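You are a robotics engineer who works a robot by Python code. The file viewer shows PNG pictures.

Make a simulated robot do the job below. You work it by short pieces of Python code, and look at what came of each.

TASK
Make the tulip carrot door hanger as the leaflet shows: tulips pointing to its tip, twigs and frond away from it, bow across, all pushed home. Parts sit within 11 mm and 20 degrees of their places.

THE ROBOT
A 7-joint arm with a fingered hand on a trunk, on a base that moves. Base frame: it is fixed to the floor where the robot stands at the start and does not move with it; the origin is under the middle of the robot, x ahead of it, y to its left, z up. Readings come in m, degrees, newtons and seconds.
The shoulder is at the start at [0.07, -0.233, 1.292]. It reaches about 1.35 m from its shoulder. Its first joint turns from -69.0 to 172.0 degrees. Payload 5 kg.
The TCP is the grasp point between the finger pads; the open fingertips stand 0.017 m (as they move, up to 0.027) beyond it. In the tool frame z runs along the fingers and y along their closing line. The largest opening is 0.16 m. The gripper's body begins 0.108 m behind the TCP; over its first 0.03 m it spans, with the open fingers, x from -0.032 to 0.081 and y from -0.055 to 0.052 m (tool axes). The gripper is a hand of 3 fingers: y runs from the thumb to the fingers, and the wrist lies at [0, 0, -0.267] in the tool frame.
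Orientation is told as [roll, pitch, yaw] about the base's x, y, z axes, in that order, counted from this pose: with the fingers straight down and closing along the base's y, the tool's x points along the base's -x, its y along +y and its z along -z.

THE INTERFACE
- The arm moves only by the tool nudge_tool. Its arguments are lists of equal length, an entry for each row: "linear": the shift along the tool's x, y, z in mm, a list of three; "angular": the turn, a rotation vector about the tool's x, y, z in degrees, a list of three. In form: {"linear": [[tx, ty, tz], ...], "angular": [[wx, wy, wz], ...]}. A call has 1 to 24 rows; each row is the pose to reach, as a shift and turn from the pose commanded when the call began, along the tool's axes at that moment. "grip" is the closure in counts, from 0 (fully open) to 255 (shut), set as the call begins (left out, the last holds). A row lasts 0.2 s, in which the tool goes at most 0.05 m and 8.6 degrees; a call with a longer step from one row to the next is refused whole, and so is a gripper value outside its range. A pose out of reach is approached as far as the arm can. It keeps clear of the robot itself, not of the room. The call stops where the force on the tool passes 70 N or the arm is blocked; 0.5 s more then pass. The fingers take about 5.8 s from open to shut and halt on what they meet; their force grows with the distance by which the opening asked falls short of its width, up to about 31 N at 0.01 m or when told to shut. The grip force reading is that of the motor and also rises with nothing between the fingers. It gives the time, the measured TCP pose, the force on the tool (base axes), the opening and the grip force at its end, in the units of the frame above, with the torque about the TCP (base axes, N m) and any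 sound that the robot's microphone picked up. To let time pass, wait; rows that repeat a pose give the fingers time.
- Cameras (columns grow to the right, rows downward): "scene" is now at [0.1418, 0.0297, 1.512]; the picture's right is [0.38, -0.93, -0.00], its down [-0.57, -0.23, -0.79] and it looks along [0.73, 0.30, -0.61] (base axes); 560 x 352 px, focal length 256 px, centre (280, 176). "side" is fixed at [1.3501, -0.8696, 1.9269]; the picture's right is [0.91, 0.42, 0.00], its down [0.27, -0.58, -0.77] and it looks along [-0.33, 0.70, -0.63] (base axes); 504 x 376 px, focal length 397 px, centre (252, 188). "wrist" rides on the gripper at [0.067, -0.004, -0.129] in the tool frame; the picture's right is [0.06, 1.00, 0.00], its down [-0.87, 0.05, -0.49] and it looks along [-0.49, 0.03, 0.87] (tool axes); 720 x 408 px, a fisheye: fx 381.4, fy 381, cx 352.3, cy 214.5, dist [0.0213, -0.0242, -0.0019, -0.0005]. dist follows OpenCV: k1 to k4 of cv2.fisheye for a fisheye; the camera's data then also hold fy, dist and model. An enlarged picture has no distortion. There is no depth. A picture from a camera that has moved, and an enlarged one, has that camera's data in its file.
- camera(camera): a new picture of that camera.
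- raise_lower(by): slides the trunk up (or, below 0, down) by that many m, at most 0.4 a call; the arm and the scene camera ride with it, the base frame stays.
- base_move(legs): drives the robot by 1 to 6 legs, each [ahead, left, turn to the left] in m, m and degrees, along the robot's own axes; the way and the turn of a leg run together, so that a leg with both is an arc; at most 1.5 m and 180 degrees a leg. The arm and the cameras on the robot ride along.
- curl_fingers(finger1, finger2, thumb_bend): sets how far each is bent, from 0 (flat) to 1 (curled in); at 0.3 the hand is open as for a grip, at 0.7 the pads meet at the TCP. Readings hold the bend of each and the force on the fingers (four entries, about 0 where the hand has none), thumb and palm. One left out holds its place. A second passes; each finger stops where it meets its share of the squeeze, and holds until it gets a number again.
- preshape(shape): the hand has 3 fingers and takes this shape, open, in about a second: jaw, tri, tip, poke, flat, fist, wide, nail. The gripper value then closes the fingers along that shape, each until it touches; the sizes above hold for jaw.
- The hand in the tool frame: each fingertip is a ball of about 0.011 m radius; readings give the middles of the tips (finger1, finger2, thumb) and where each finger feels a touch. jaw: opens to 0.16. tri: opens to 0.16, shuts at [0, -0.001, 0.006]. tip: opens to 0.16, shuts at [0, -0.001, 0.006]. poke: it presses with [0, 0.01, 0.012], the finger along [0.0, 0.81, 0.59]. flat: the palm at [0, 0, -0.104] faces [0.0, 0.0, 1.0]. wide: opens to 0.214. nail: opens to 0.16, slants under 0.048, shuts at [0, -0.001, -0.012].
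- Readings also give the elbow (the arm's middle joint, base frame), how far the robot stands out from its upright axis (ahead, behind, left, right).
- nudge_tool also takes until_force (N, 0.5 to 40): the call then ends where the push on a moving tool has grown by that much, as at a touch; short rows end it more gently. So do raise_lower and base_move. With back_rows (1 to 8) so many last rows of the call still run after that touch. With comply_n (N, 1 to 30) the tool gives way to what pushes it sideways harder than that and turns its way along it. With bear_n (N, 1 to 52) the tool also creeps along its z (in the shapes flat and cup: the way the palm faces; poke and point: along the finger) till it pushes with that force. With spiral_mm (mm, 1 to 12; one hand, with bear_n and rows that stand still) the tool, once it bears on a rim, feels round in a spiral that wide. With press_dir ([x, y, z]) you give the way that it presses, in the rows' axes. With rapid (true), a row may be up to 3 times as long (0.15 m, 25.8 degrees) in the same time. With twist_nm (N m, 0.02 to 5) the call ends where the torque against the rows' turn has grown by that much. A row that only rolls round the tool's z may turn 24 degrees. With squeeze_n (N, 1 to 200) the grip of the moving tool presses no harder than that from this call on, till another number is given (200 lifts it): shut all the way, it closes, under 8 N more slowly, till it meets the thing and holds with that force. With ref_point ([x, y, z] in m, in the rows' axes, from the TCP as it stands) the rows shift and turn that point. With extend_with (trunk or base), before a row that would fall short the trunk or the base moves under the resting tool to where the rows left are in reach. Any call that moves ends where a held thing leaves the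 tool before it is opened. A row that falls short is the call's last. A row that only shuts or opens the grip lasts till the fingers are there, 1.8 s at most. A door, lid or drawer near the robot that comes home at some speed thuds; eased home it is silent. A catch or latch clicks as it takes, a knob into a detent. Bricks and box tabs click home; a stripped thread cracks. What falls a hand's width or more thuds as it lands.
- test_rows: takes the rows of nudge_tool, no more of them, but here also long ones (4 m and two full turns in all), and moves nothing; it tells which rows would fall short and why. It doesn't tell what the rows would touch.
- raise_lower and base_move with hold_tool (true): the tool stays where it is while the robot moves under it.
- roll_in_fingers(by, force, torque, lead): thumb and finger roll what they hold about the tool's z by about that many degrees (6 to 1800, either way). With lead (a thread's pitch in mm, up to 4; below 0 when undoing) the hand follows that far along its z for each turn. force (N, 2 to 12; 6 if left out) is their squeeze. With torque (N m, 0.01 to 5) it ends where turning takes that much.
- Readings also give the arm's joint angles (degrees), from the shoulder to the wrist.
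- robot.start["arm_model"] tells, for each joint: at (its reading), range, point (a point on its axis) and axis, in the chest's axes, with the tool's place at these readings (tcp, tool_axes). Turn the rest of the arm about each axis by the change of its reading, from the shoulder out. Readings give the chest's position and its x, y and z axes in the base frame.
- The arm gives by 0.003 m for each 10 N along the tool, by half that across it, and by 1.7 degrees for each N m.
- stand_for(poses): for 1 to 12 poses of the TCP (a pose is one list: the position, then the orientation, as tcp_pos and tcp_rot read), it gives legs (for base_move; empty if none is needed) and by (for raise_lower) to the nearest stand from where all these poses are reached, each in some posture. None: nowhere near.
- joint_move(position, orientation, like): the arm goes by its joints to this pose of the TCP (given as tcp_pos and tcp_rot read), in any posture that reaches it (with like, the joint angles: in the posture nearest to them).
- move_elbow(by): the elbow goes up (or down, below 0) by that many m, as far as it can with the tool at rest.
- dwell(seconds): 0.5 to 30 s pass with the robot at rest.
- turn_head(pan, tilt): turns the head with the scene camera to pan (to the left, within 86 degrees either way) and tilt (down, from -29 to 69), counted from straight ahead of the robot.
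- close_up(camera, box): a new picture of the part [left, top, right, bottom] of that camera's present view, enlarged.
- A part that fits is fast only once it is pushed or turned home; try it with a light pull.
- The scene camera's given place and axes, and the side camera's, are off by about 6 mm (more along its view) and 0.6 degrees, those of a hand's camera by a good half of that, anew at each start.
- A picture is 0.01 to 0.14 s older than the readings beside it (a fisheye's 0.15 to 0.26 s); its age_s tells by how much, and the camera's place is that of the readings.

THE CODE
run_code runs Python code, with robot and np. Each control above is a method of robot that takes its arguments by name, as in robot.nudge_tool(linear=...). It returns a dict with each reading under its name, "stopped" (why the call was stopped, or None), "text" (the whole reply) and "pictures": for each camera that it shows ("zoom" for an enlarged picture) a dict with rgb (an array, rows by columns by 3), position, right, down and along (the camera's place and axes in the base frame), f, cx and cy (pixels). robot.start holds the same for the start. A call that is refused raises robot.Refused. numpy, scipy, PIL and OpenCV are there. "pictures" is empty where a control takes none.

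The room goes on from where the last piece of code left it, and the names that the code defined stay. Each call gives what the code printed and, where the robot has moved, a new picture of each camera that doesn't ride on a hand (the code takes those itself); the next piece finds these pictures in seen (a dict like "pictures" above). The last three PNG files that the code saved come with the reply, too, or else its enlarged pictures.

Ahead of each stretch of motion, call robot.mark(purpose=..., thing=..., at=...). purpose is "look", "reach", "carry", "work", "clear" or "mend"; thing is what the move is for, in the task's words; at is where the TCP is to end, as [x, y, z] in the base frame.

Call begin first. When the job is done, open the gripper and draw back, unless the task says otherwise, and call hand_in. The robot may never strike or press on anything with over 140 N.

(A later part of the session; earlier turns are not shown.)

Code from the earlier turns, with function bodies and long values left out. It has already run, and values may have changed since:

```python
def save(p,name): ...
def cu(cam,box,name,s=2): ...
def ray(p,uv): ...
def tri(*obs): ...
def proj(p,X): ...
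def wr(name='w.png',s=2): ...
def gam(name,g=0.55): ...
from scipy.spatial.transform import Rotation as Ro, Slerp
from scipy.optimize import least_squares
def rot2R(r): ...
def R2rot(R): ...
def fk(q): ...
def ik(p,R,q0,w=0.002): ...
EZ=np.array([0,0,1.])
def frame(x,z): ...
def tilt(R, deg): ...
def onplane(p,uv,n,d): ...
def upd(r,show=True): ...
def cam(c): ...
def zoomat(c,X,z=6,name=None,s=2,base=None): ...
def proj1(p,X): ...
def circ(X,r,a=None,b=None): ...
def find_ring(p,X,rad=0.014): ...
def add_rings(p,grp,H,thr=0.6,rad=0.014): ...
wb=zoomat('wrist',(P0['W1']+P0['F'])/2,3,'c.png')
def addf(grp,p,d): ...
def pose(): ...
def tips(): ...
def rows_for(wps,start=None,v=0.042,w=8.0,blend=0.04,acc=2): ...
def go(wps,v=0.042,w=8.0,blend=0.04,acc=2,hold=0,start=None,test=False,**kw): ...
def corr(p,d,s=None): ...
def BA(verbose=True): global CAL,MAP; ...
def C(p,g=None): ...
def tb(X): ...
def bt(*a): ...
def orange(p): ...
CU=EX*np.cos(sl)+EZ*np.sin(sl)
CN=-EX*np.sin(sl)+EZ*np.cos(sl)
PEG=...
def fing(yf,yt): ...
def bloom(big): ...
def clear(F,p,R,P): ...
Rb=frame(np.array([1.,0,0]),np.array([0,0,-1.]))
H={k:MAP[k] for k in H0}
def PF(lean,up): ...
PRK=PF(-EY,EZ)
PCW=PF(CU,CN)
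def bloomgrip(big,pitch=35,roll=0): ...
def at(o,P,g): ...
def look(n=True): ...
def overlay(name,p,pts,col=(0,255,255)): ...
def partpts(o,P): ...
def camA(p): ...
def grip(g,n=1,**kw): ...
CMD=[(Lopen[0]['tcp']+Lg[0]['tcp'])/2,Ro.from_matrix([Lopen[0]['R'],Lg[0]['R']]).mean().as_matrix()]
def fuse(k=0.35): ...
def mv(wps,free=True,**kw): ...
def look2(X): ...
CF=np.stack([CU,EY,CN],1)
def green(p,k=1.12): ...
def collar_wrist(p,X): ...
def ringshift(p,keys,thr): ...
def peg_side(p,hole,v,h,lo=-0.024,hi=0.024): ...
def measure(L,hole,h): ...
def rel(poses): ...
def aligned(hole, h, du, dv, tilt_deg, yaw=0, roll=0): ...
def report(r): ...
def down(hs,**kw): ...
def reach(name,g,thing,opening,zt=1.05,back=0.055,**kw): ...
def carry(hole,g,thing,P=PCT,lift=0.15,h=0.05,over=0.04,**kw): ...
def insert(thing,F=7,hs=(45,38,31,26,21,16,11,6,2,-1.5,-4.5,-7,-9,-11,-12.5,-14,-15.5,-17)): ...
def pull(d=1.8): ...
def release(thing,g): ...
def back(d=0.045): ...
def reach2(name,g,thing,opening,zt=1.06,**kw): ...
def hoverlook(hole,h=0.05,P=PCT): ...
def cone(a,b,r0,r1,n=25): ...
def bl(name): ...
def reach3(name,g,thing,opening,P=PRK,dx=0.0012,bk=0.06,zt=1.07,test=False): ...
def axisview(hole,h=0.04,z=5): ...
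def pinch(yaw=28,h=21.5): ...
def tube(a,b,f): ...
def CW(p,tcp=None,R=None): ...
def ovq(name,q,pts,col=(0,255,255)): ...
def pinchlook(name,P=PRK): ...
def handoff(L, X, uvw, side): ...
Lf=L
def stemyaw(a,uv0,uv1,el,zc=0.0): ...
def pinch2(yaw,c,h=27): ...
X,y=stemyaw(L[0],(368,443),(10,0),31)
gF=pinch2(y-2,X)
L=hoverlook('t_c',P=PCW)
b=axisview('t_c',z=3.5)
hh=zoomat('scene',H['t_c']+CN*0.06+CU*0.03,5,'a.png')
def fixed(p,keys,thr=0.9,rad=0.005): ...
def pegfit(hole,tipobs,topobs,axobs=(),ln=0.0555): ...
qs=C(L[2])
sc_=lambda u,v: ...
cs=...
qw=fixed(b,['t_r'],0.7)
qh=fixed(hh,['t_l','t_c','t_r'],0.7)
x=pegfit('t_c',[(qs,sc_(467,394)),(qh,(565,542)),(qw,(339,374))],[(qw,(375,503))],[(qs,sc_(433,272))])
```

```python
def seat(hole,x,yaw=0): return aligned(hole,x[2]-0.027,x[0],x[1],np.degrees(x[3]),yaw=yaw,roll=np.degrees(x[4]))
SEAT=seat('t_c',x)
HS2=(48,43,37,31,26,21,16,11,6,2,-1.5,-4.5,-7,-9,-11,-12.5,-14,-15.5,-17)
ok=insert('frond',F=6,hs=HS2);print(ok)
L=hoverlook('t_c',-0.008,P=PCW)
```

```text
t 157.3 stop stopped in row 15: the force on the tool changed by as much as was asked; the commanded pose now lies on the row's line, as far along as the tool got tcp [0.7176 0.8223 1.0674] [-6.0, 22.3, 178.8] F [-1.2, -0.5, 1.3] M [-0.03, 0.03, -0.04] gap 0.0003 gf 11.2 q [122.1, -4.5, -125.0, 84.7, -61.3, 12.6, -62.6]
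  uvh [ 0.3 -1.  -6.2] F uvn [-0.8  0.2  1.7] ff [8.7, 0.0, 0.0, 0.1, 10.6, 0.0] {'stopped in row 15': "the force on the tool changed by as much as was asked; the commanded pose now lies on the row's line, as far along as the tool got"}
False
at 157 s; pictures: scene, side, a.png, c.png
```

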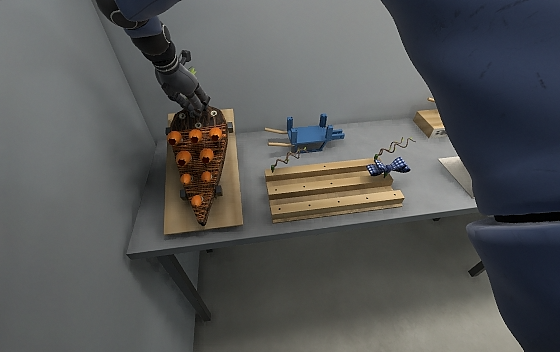

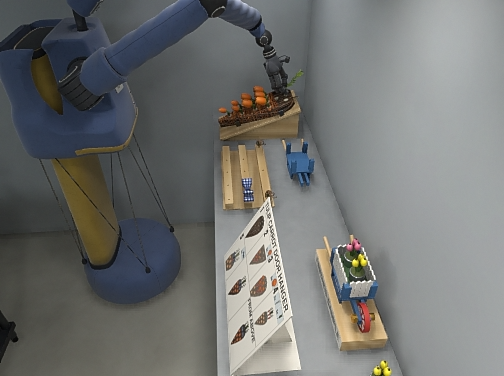

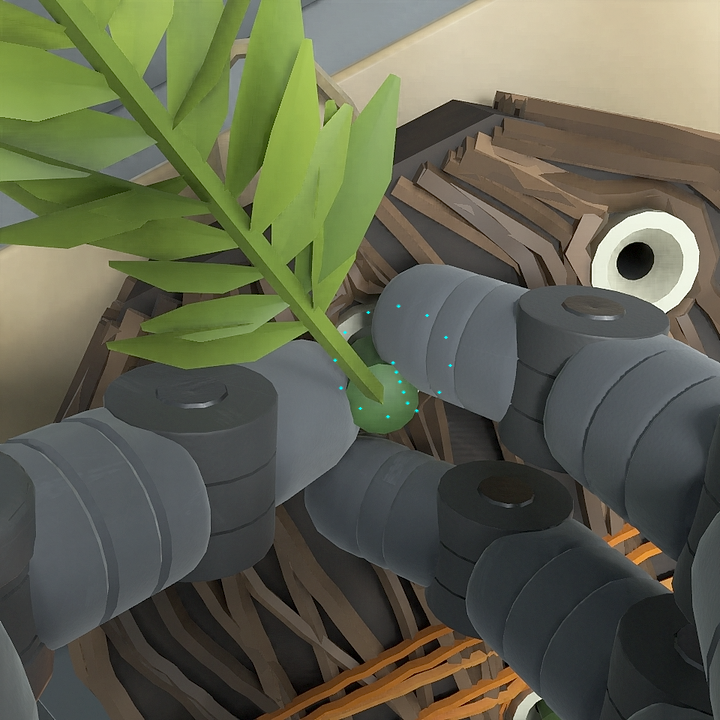

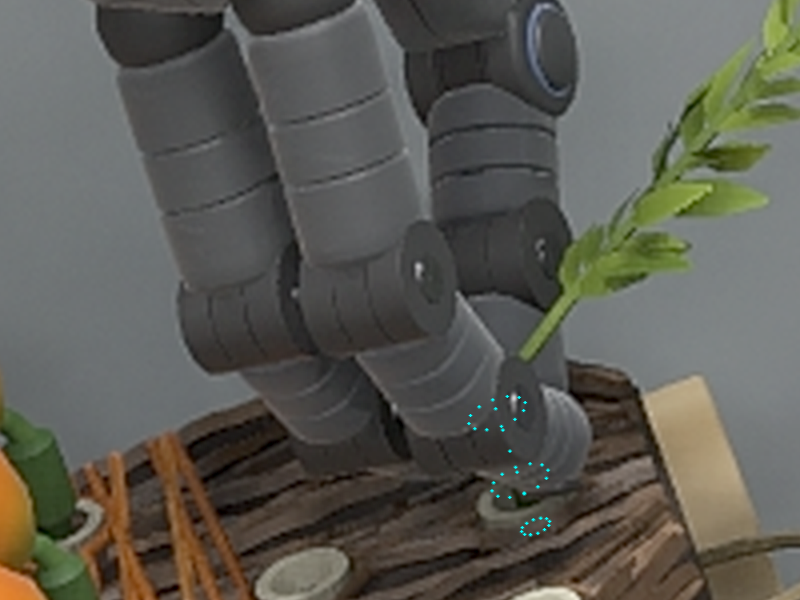

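```python
h0=(CMD[0]-SEAT[0])@CN*1000
r=down([h0-1.2*i for i in range(1,9)],until_force=10);print(r.get('touch'))
if r.get('heard')=='snap': print(pull())
L=hoverlook('t_c',-0.008,P=PCW)
```

```text
t 159.1 stop stopped in row 6: the force on the tool changed by as much as was asked; the commanded pose now lies on the row's line, as far along as the tool got tcp [0.7179 0.8222 1.0669] [-6.6, 22.2, 178.6] F [-2.5, -0.2, 1.7] M [0.04, 0.03, -0.01] gap 0.0005 gf 12.1 q [122.0, -4.1, -124.8, 85.0, -61.0, 12.2, -62.5]
  uvh [ 0.3 -1.2 -6.7] F uvn [-1.5  1.1  2.4] ff [7.9, 0.1, 0.1, 0.0, 14.9, 0.0] {'heard': 'snap', 'stopped in row 6': "the force on the tool changed by as much as was asked; the commanded pose now lies on the row's line, as far along as the tool got"}
[[0.0088, 0.0066, 0.005], None, [0.0008, -0.0054, 0.0069]]
t 159.7 stop None tcp [0.716  0.8207 1.0675] [-6.1, 22.1, 178.9] F [-1.9, 0.1, -4.6] M [0.02, 0.06, -0.01] gap 0.0004 gf 12.2 q [122.1, -4.2, -124.8, 85.0, -61.3, 12.4, -62.6]
  uvh [-1.7 -1.5 -5.3] F uvn [-2.3  0.9 -3.1] ff [7.1, 0.0, 0.1, 0.1, 10.4, 0.0] {}
True
at 160 s; pictures: scene, side, a.png, c.png
```

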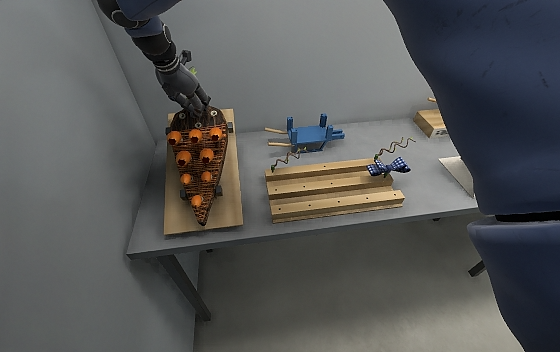

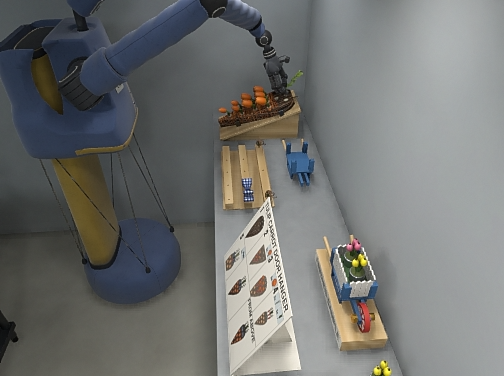

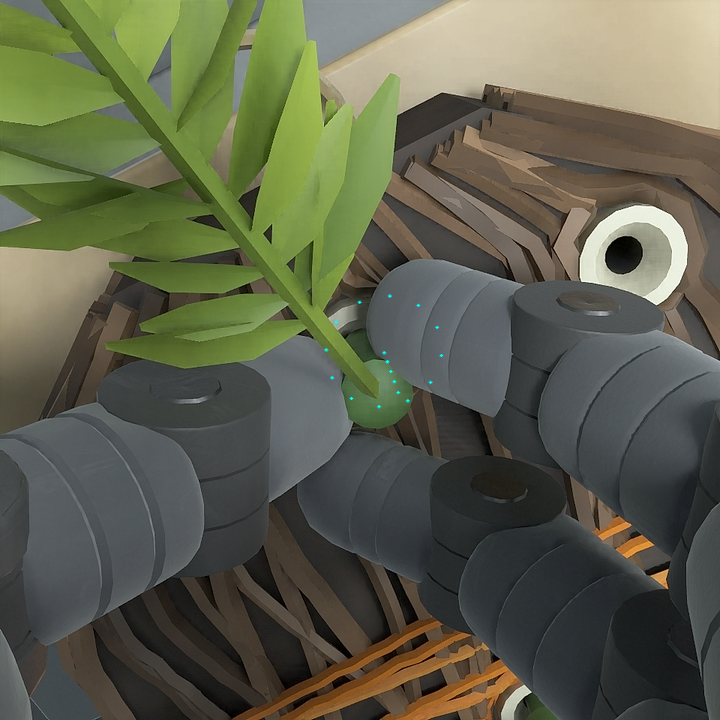

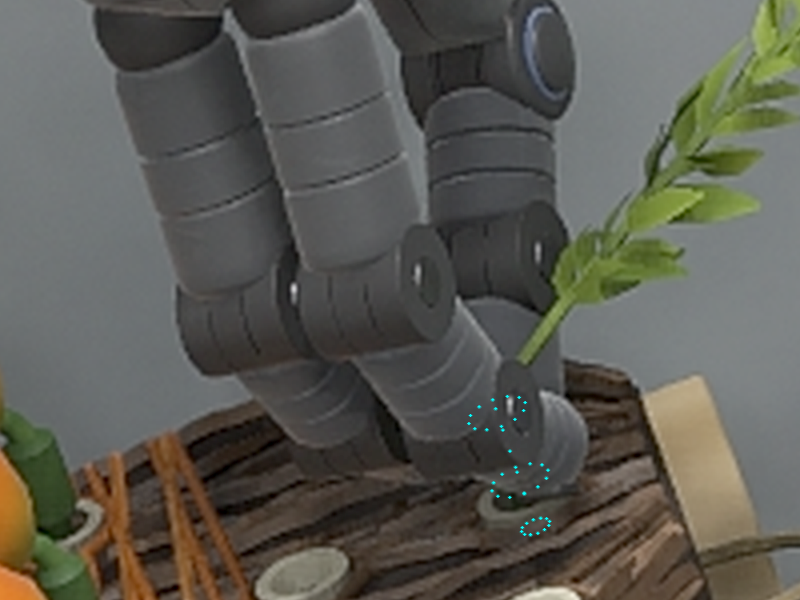

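```python
def pinch(yaw=22,h=23,c=(.0072,.0026)):
    R=Ro.from_euler('z',-yaw,degrees=True).as_matrix()@Rb
    return np.array([0,0,h/1000])-R@np.array([c[0],c[1],.0055]),R
release('frond',214)
gp=pinch(21)
p,R=at(PEG['W1'],PRK,gp);p0,R_0=CMD
wps=[(p0-R_0[:,2]*0.075-CU*0.005,R_0),(p+EZ*0.19,R),(p+EZ*0.02,R)]
robot.mark(purpose='reach',thing='twig',at=list(p))
mv(wps,blend=[0.03,0.05],w=8.4,test=True)
r=mv(wps,blend=[0.03,0.05],w=8.4,grip=208)
L=pinchlook('W1')
hh=zoomat('scene',H['t_c']+CN*0.04+CU*0.03,5,'b.png');gam('b.png',.75)
overlay('b.png',hh,H['t_c']+CN*0.02+np.outer(np.arange(0,.13,.01),CU*np.cos(.54)+CN*np.sin(.54)),(255,0,0))
```

```text
t 162.1 stop None tcp [0.7169 0.8206 1.0696] [-6.2, 22.2, 178.9] F [-1.1, -2.0, 2.5] M [0.12, 0.01, 0.03] gap 0.0313 gf 0.1 q [122.1, -4.2, -124.8, 85.0, -61.2, 12.4, -62.6]
  tips [[14.8, 23.8, 7.0], [-15.0, 22.9, 6.0], [-0.3, -28.6, 3.7]] ff [0.1, 0.0, 0.0, 0.0, 4.0, 0.0]
None
17 every row is in reach
fingertips at the last pose, as now bent (base frame): [[0.688, 0.541, 0.939], [0.684, 0.571, 0.94], [0.738, 0.564, 0.942]]
t 165.9 stop None tcp [0.7088 0.5597 0.9445] [0.1, 0.2, 98.9] F [-0.7, 0.0, 0.9] M [-0.01, -0.01, 0.01] gap 0.0302 gf 0.0 q [111.2, 23.8, -118.8, 104.6, -66.4, 13.7, 9.6]
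  rows 17 err mm [-1.1 -0.1 -1. ] deg [-0.1   0.2   0.28]
at 166 s; pictures: scene, side, a.png, c.png, b.png
```

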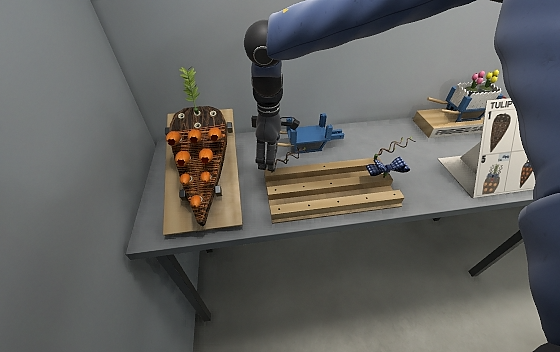

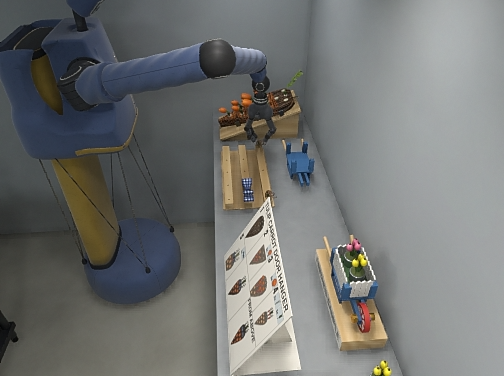

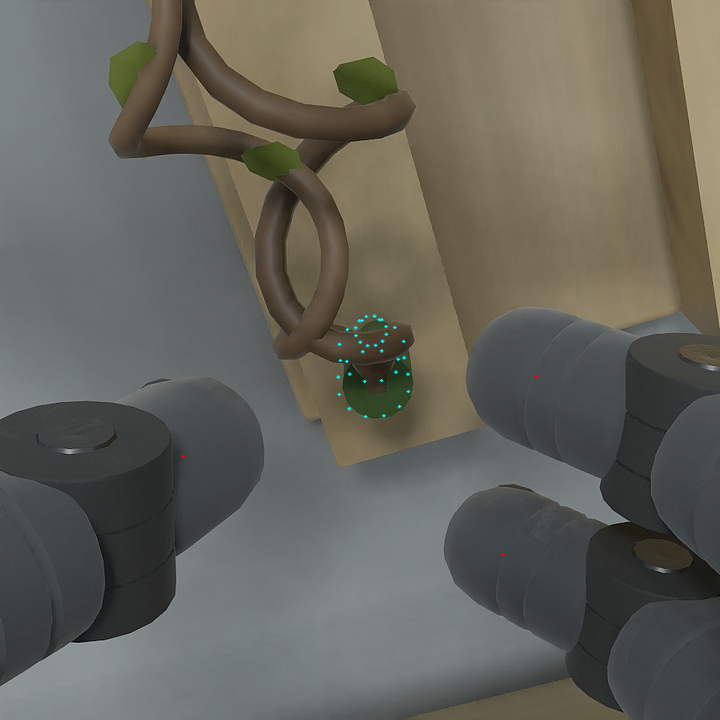

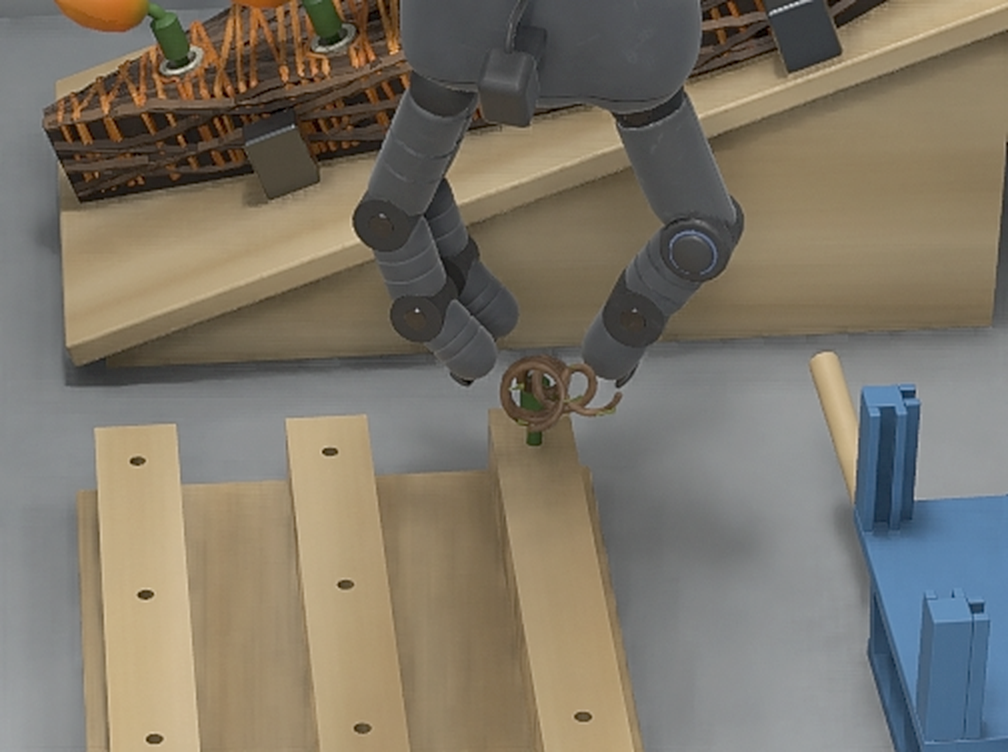

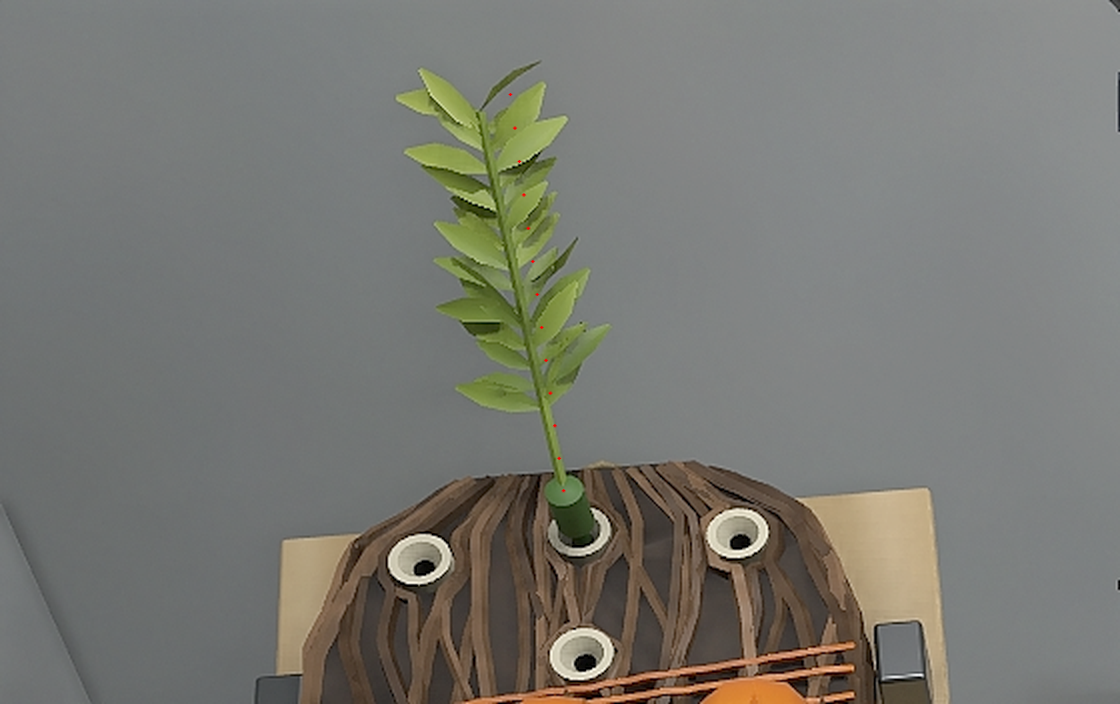

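```python
d=handoff(L,PEG['W1']+EZ*0.027,(378,385),{0:(471,354),1:(494,311),2:(609,353)})
CMD[0]=CMD[0]+d
p,R=at(PEG['W1'],PRK,gp)
r=mv([(p,R)],v=0.012,acc=1,free=False,grip=218,hold=1)
L=pinchlook('W1');Lw0=L
```

```text
hand off [ 0.4 -0.6  0.6] [-0.24  0.05  0.02 -0.1   0.16  0.25  0.71 -0.15  0.06 -0.03  0.06]
t 167.2 stop None tcp [0.7088 0.5614 0.9253] [0.1, 0.2, 99.0] F [0.1, 0.9, -0.1] M [0.01, -0.01, 0.0] gap 0.0223 gf 0.1 q [109.7, 23.6, -119.1, 104.2, -65.7, 12.2, 9.5]
  rows 4 err mm [-0.3  1.4 -0.2] deg [-0.1   0.2   0.18]
at 167 s; pictures: scene, side, a.png, b.png, c.png
```

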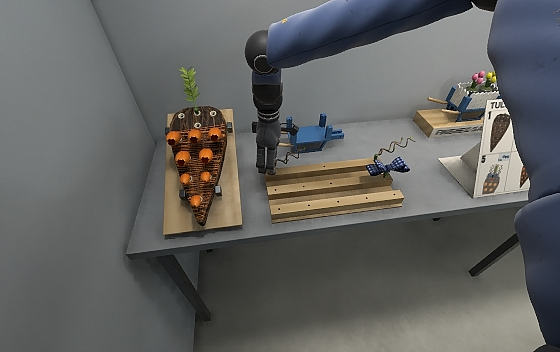

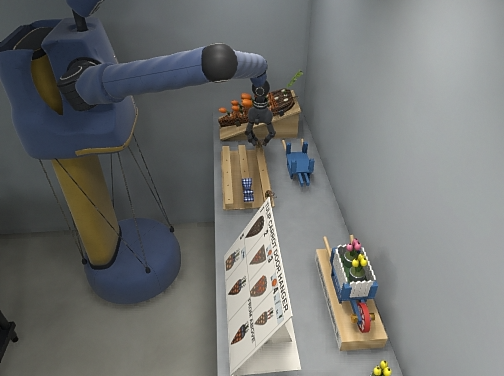

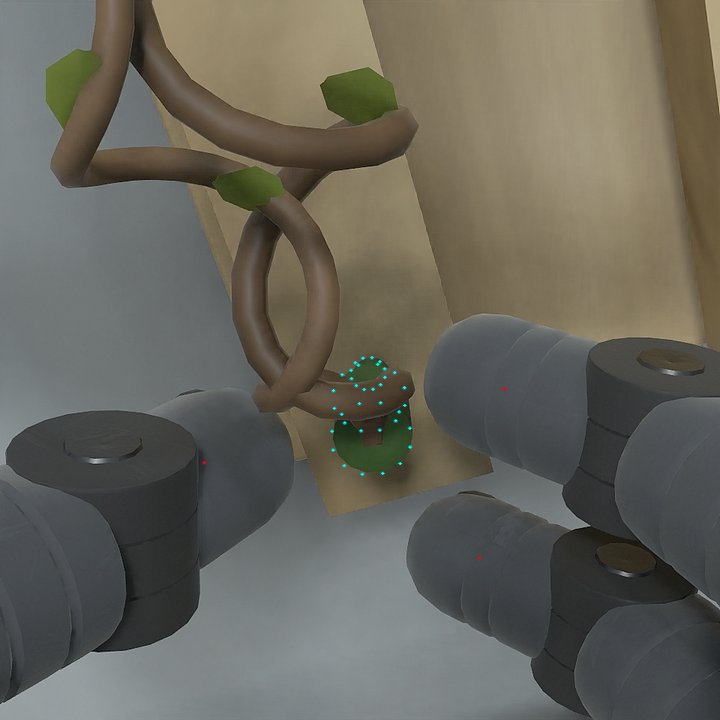

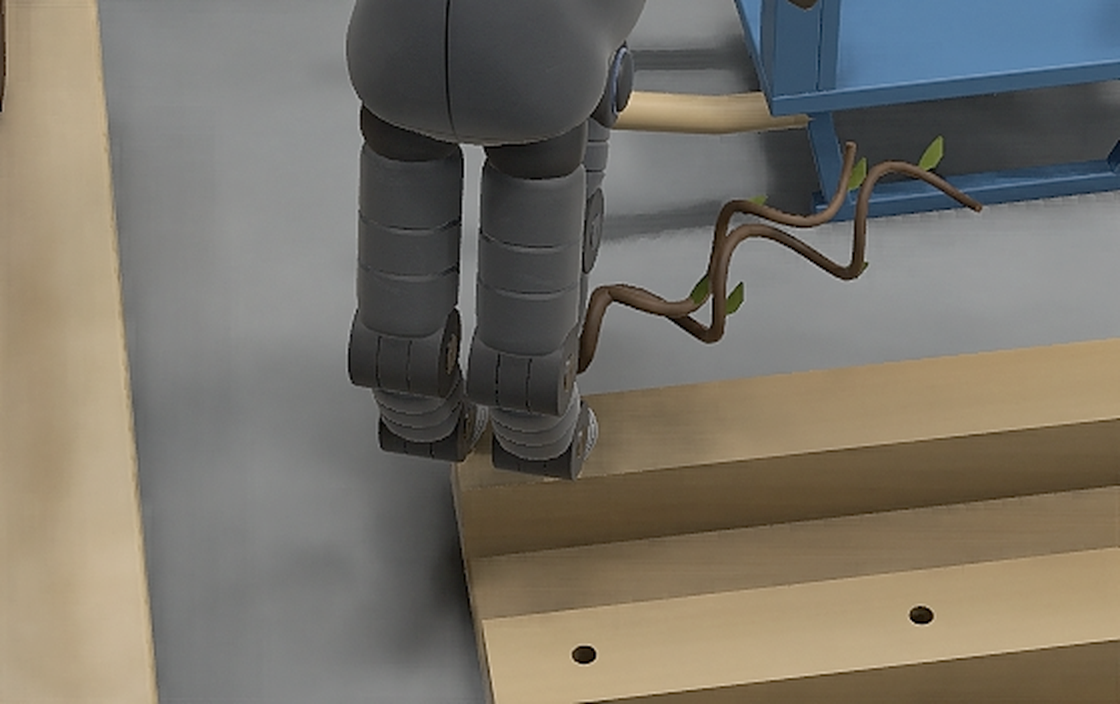

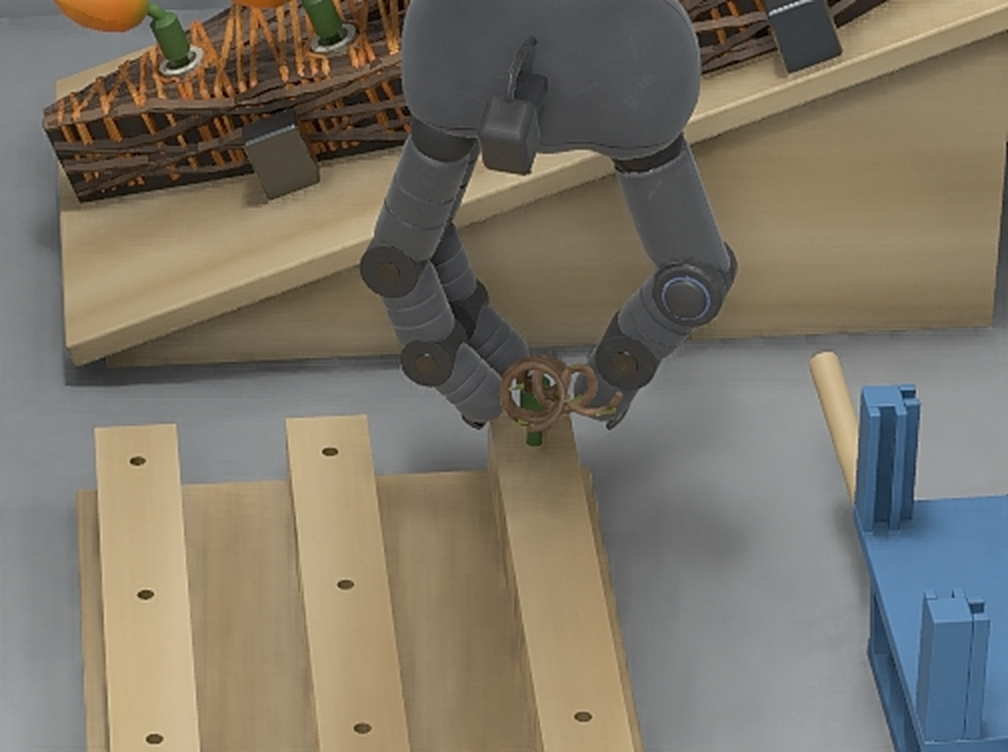

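```python
r=grip(255,squeeze_n=12);print(r.get('touch'),r['bend'],r.get('mean force'))
L=pinchlook('W1');Lw1=L
```

```text
t 168.8 stop None tcp [0.7114 0.5604 0.9261] [0.1, 0.2, 99.0] F [2.1, 1.0, -0.2] M [-0.02, 0.0, 0.02] gap 0.0 gf 12.0 q [109.7, 23.6, -119.2, 104.2, -65.7, 12.3, 9.5]
  tips [[14.7, 14.8, 7.0], [-15.0, 5.2, 4.5], [-0.1, -8.8, 4.6]] ff [9.0, 0.1, 0.1, 0.0, 11.6, 0.0]
[[0.0083, 0.0091, 0.0062], None, [0.0017, -0.0001, 0.0047]] [0.68, 0.72, 0.7] [0.36, 0.18, 0.03]
at 169 s; pictures: scene, side, a.png, b.png, c.png
```

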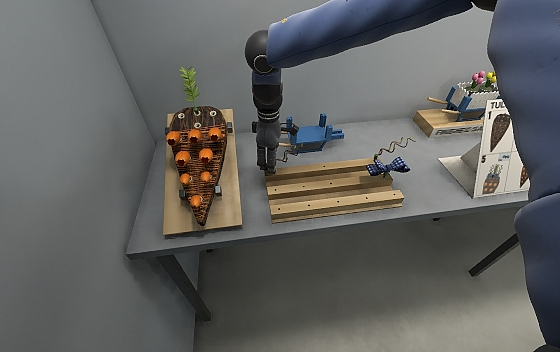

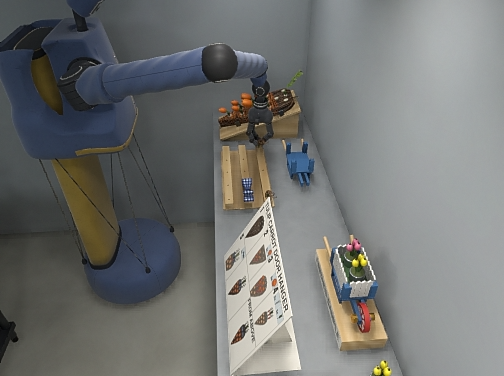

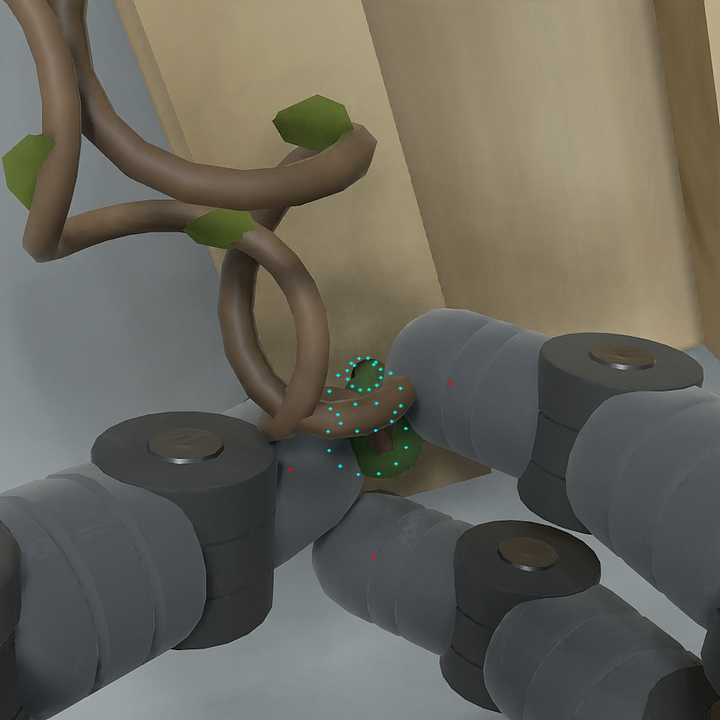

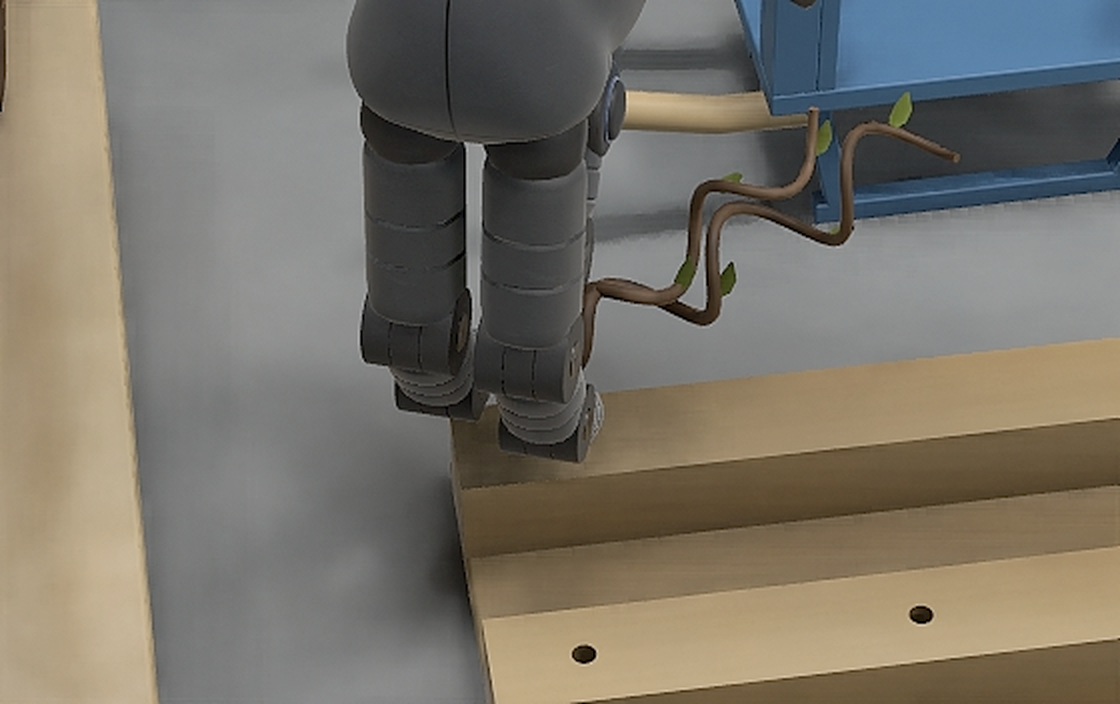

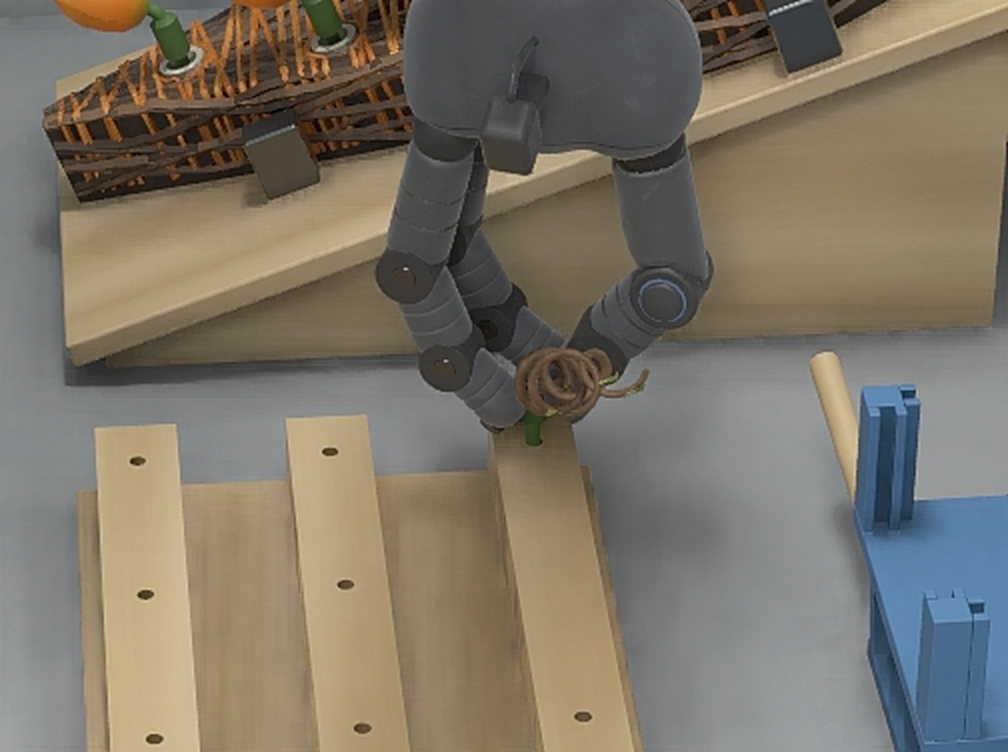

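```python
qa,qb,qc=CW(Lw0[0]),C(Lw0[1]),C(Lw0[2])
FE={'A':tri((qb,(851,145)),(qc,(617,395))),'l1':tri((qa,(250,187)),(qb,(700,291))),'l2':tri((qa,(359,95)),(qb,(736,297))),'l3':tri((qa,(72,85)),(qb,(757,201))),
    'B':tri((C(wb),(492,478)),(qb,(980,208)))}
TWF={k:PRK.T@(v[0]-PEG['W1']) for k,v in FE.items()};TWF.update(top=np.array([0,0,.027]),foot=np.zeros(3),tip=np.array([0,0,-.0285]))
for k in FE: print(k,(TWF[k]*1000).round(1),FE[k][1])
def rigid(model,o,P,obs):
    def f(x):
        Rr=P@Ro.from_rotvec(x[3:]).as_matrix();t=o+P@(x[:3]+[0,0,.027]);r=[]
        for k,q,uv in obs: c,d=ray(q,uv);r.append(np.cross(t+Rr@(model[k]-[0,0,.027])-c,d)*1000)
        return np.concatenate(r+[x[:3]*50])
    s=least_squares(f,np.zeros(6),x_scale=.001);x=s.x
    print('shift',(x[:3]*1000).round(1),'rot',np.degrees(x[3:]).round(1),'res',np.linalg.norm(s.fun.reshape(-1,3),axis=1).round(1))
    Rr=P@Ro.from_rotvec(x[3:]).as_matrix();org=o+P@(x[:3]+[0,0,.027])-Rr@[0,0,.027]
    return Rr.T@(CMD[0]-org),Rr.T@CMD[1]
qa,qb,qc=CW(Lw1[0]),C(Lw1[1]),C(Lw1[2])
gW=rigid(TWF,PEG['W1'],PRK,[('A',qb,(814,110)),('A',qc,(644,373)),('B',qb,(957,158)),('l1',qa,(221,228)),('l1',qb,(686,274)),('l2',qa,(313,121)),('l2',qb,(728,277)),('l3',qa,(27,168)),('l3',qb,(733,179)),('top',qa,(384,442)),('foot',qa,(368,374)),('foot',qc,(533,440))])
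carry('t_l',gW,'twig',P=PCW,lift=0.2,over=0.05,test=True)
```

```text
A [86.2 21.1 77.6] [0.0, 0.0]
l1 [42.7  1.6 48.4] [0.3, 0.3]
l2 [ 49.4 -13.1  58.6] [0.1, 0.1]
l3 [58.8  9.5 71.3] [0.1, 0.1]
B [114.2 -12.   80. ] [0.6, 0.6]
shift [-1.4 -2.1  0.6] rot [ 2.4 -2.  10.1] res [0.4 0.8 0.8 0.7 0.7 0.8 0.7 1.  0.3 0.5 0.7 0.9 0.1]
17 every row is in reach
fingertips at the last pose, as now bent (base frame): [[0.684, 0.836, 1.116], [0.654, 0.847, 1.111], [0.669, 0.861, 1.116]]
at 169 s; pictures: scene, side
```

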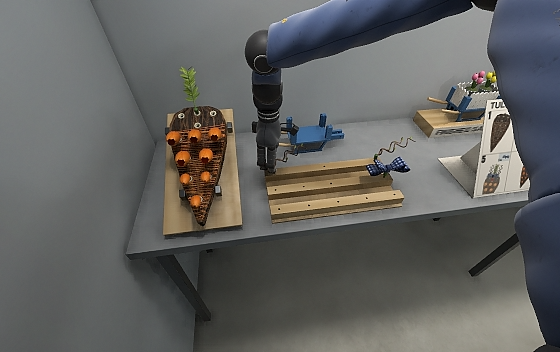

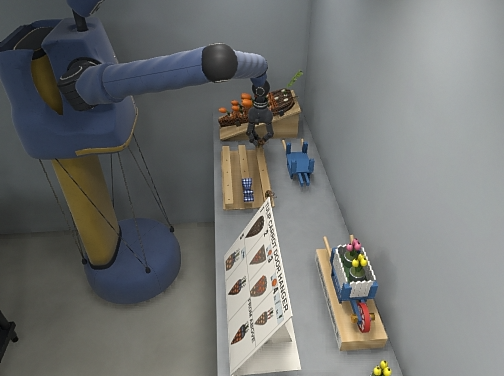

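```python
PCL=Ro.from_rotvec(CN*np.radians(3)).as_matrix()@PCW
r=carry('t_l',gW,'twig',P=PCL,lift=0.2,over=0.05)
def twiglook(hole,P):
    global L,b,hh,qw,qh,qs
    L=hoverlook(hole,P=P)
    b=zoomat('wrist',H[hole]+CN*0.05,3.0,'b.png',s=1);gam('b.png',.75)
    hh=zoomat('scene',H[hole]+CN*0.06+CU*0.03,5,'a.png');gam('a.png',.75)
    qw=fixed(b,[hole,'bow'],0.7,0.006);qh=fixed(hh,['t_l','bow','t_r'],0.7);qs=C(L[2])
    pts=np.r_[H[hole]+np.outer(np.arange(0,.08,.005),CN),circ(H[hole],.01)[::6]]
    ft=np.array([H[hole]+CN*0.05+P@v for v in TWF.values()])
    for n,q in(('a.png',qh),('b.png',qw)): ovq(n,q,pts);ovq(n,q,ft,(255,0,0))
twiglook('t_l',PCL)
```

```text
t 172.9 stop None tcp [0.6686 0.8512 1.1209] [-6.9, 17.2, -179.4] F [-0.2, -0.3, 0.1] M [-0.01, -0.01, 0.0] gap 0.0 gf 11.4 q [126.7, -6.5, -124.0, 83.3, -58.4, 21.9, -62.0]
  rows 18 err mm [ 0.5 -0.2  0.9] deg [0.2  0.34 0.08]
[9.4, 0.0, 0.0, 0.0, 10.3, 0.1] [[0.0156, 0.0136, 0.0064], [-0.015, 0.0052, 0.0045], [-0.0001, -0.0088, 0.0046]] None
wrist 2 [[-0.4, 2.5, 0.3], [-0.6, 2.8, 0.3]]
scene 3 [[0.1, 0.1, 0.1], [0.1, -0.0, 0.1], [0.1, -0.1, 0.1]]
at 173 s; pictures: scene, side, c.png, a.png, b.png
```

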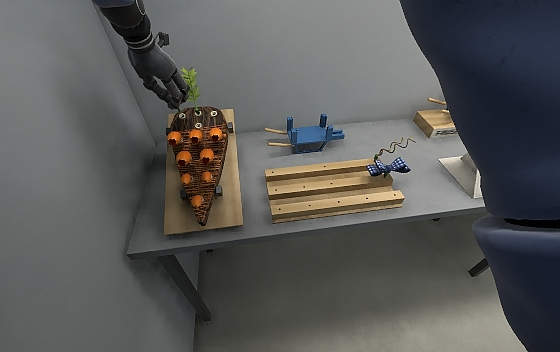

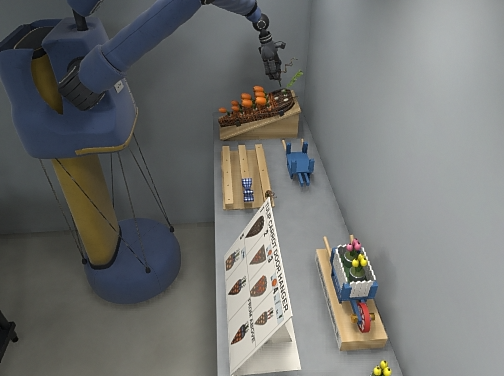

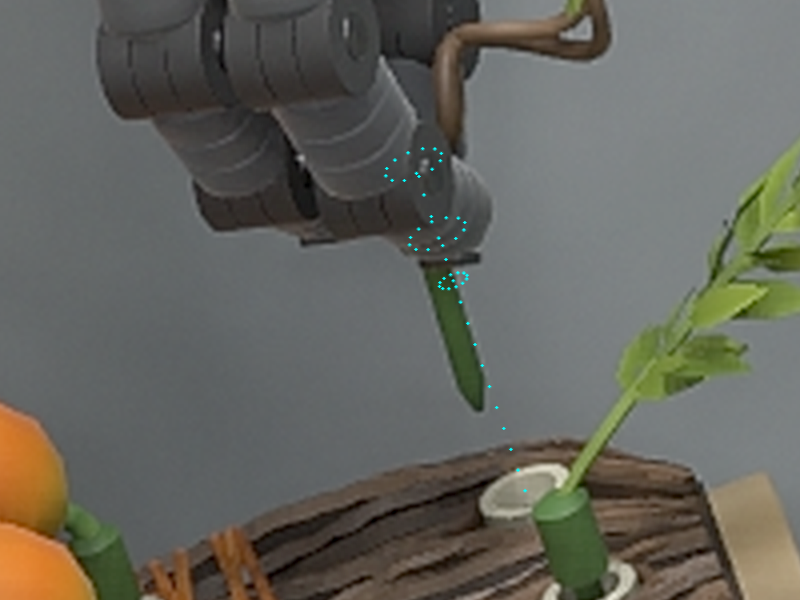

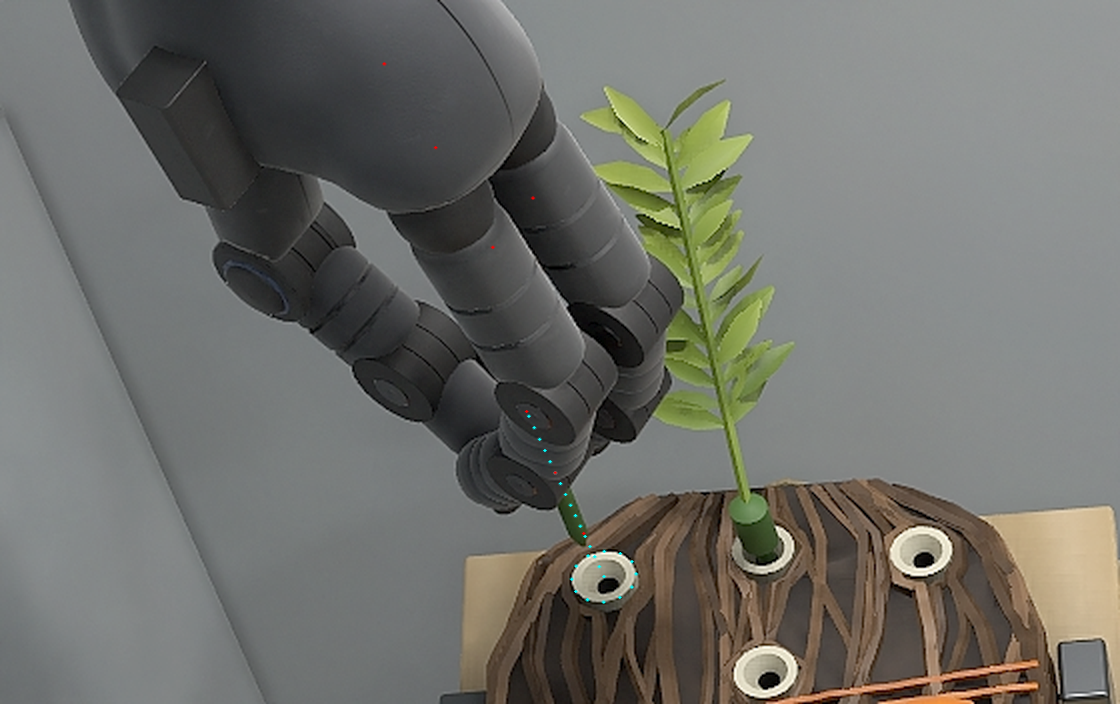

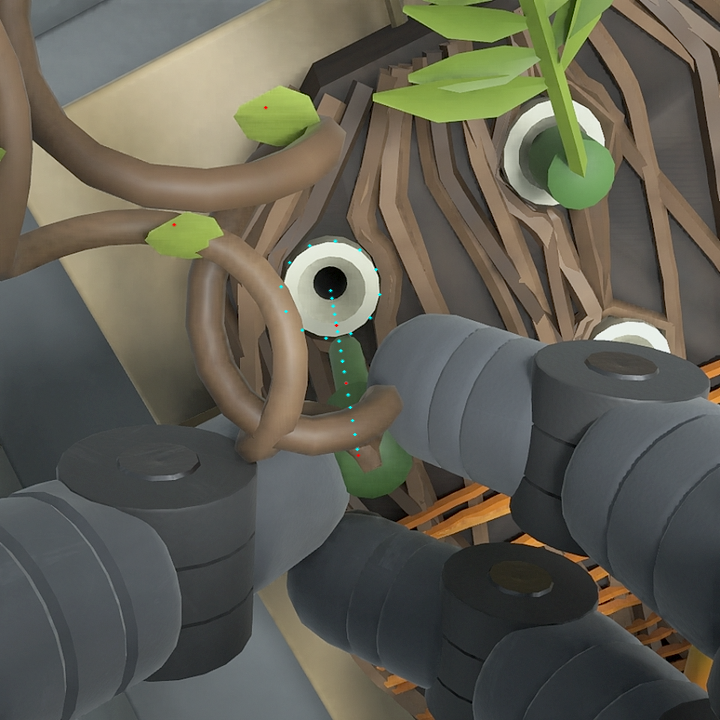

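```python
gW=rigid(TWF,H['t_l']+CN*0.05,PCL,[('tip',qs,sc_(478,410)),('tip',qh,(585,545)),('tip',qw,(343,338)),('top',qw,(372,458)),('l1',qw,(184,235)),('l2',qw,(277,115))])
SEAT=at(H['t_l'],PCL,gW);print((SEAT[0]+CN*.05-CMD[0])@CF*1000,Ro.from_matrix(SEAT[1]@CMD[1].T).as_rotvec(degrees=True)@CF)
assert np.linalg.norm(SEAT[0]+CN*.05-CMD[0])<0.007
ok=insert('twig',F=9,hs=HS2);print(ok)
L=hoverlook('t_l',-0.008,P=PCW)
```

```text
shift [-2.2 -1.2 -1. ] rot [1.5 1.2 2. ] res [0.5 0.3 0.3 0.4 0.3 0.3 0.1]
[2.3581 1.3721 0.7729] [-1.3982 -1.302  -1.96  ]
t 177.2 stop stopped in row 19: the force on the tool changed by as much as was asked; the commanded pose now lies on the row's line, as far along as the tool got tcp [0.6862 0.864  1.0651] [-7.0, 18.4, 178.2] F [2.7, 0.0, 2.5] M [-0.02, -0.03, -0.01] gap 0.0 gf 13.0 q [120.9, -7.5, -123.5, 79.9, -60.7, 16.8, -62.2]
  uvh [ -0.6   0.7 -10.2] F uvn [ 3.  -1.4  1.6] ff [10.8, 0.0, 0.1, 0.0, 10.1, 0.0] {'heard': 'snap', 'stopped in row 19': "the force on the tool changed by as much as was asked; the commanded pose now lies on the row's line, as far along as the tool got"}
t 177.8 stop None tcp [0.6865 0.8641 1.0656] [-6.9, 18.3, 178.4] F [4.8, 0.5, -1.7] M [-0.01, 0.01, 0.04] gap 0.0 gf 11.7 q [121.0, -7.4, -123.4, 80.1, -60.8, 16.8, -62.2]
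  uvh [-0.2  0.6 -9.8] F uvn [ 3.  -2.  -2.9] ff [10.5, 0.1, 0.0, 0.1, 9.4, 0.0] {}
True
at 178 s; pictures: scene, side, a.png, c.png
```

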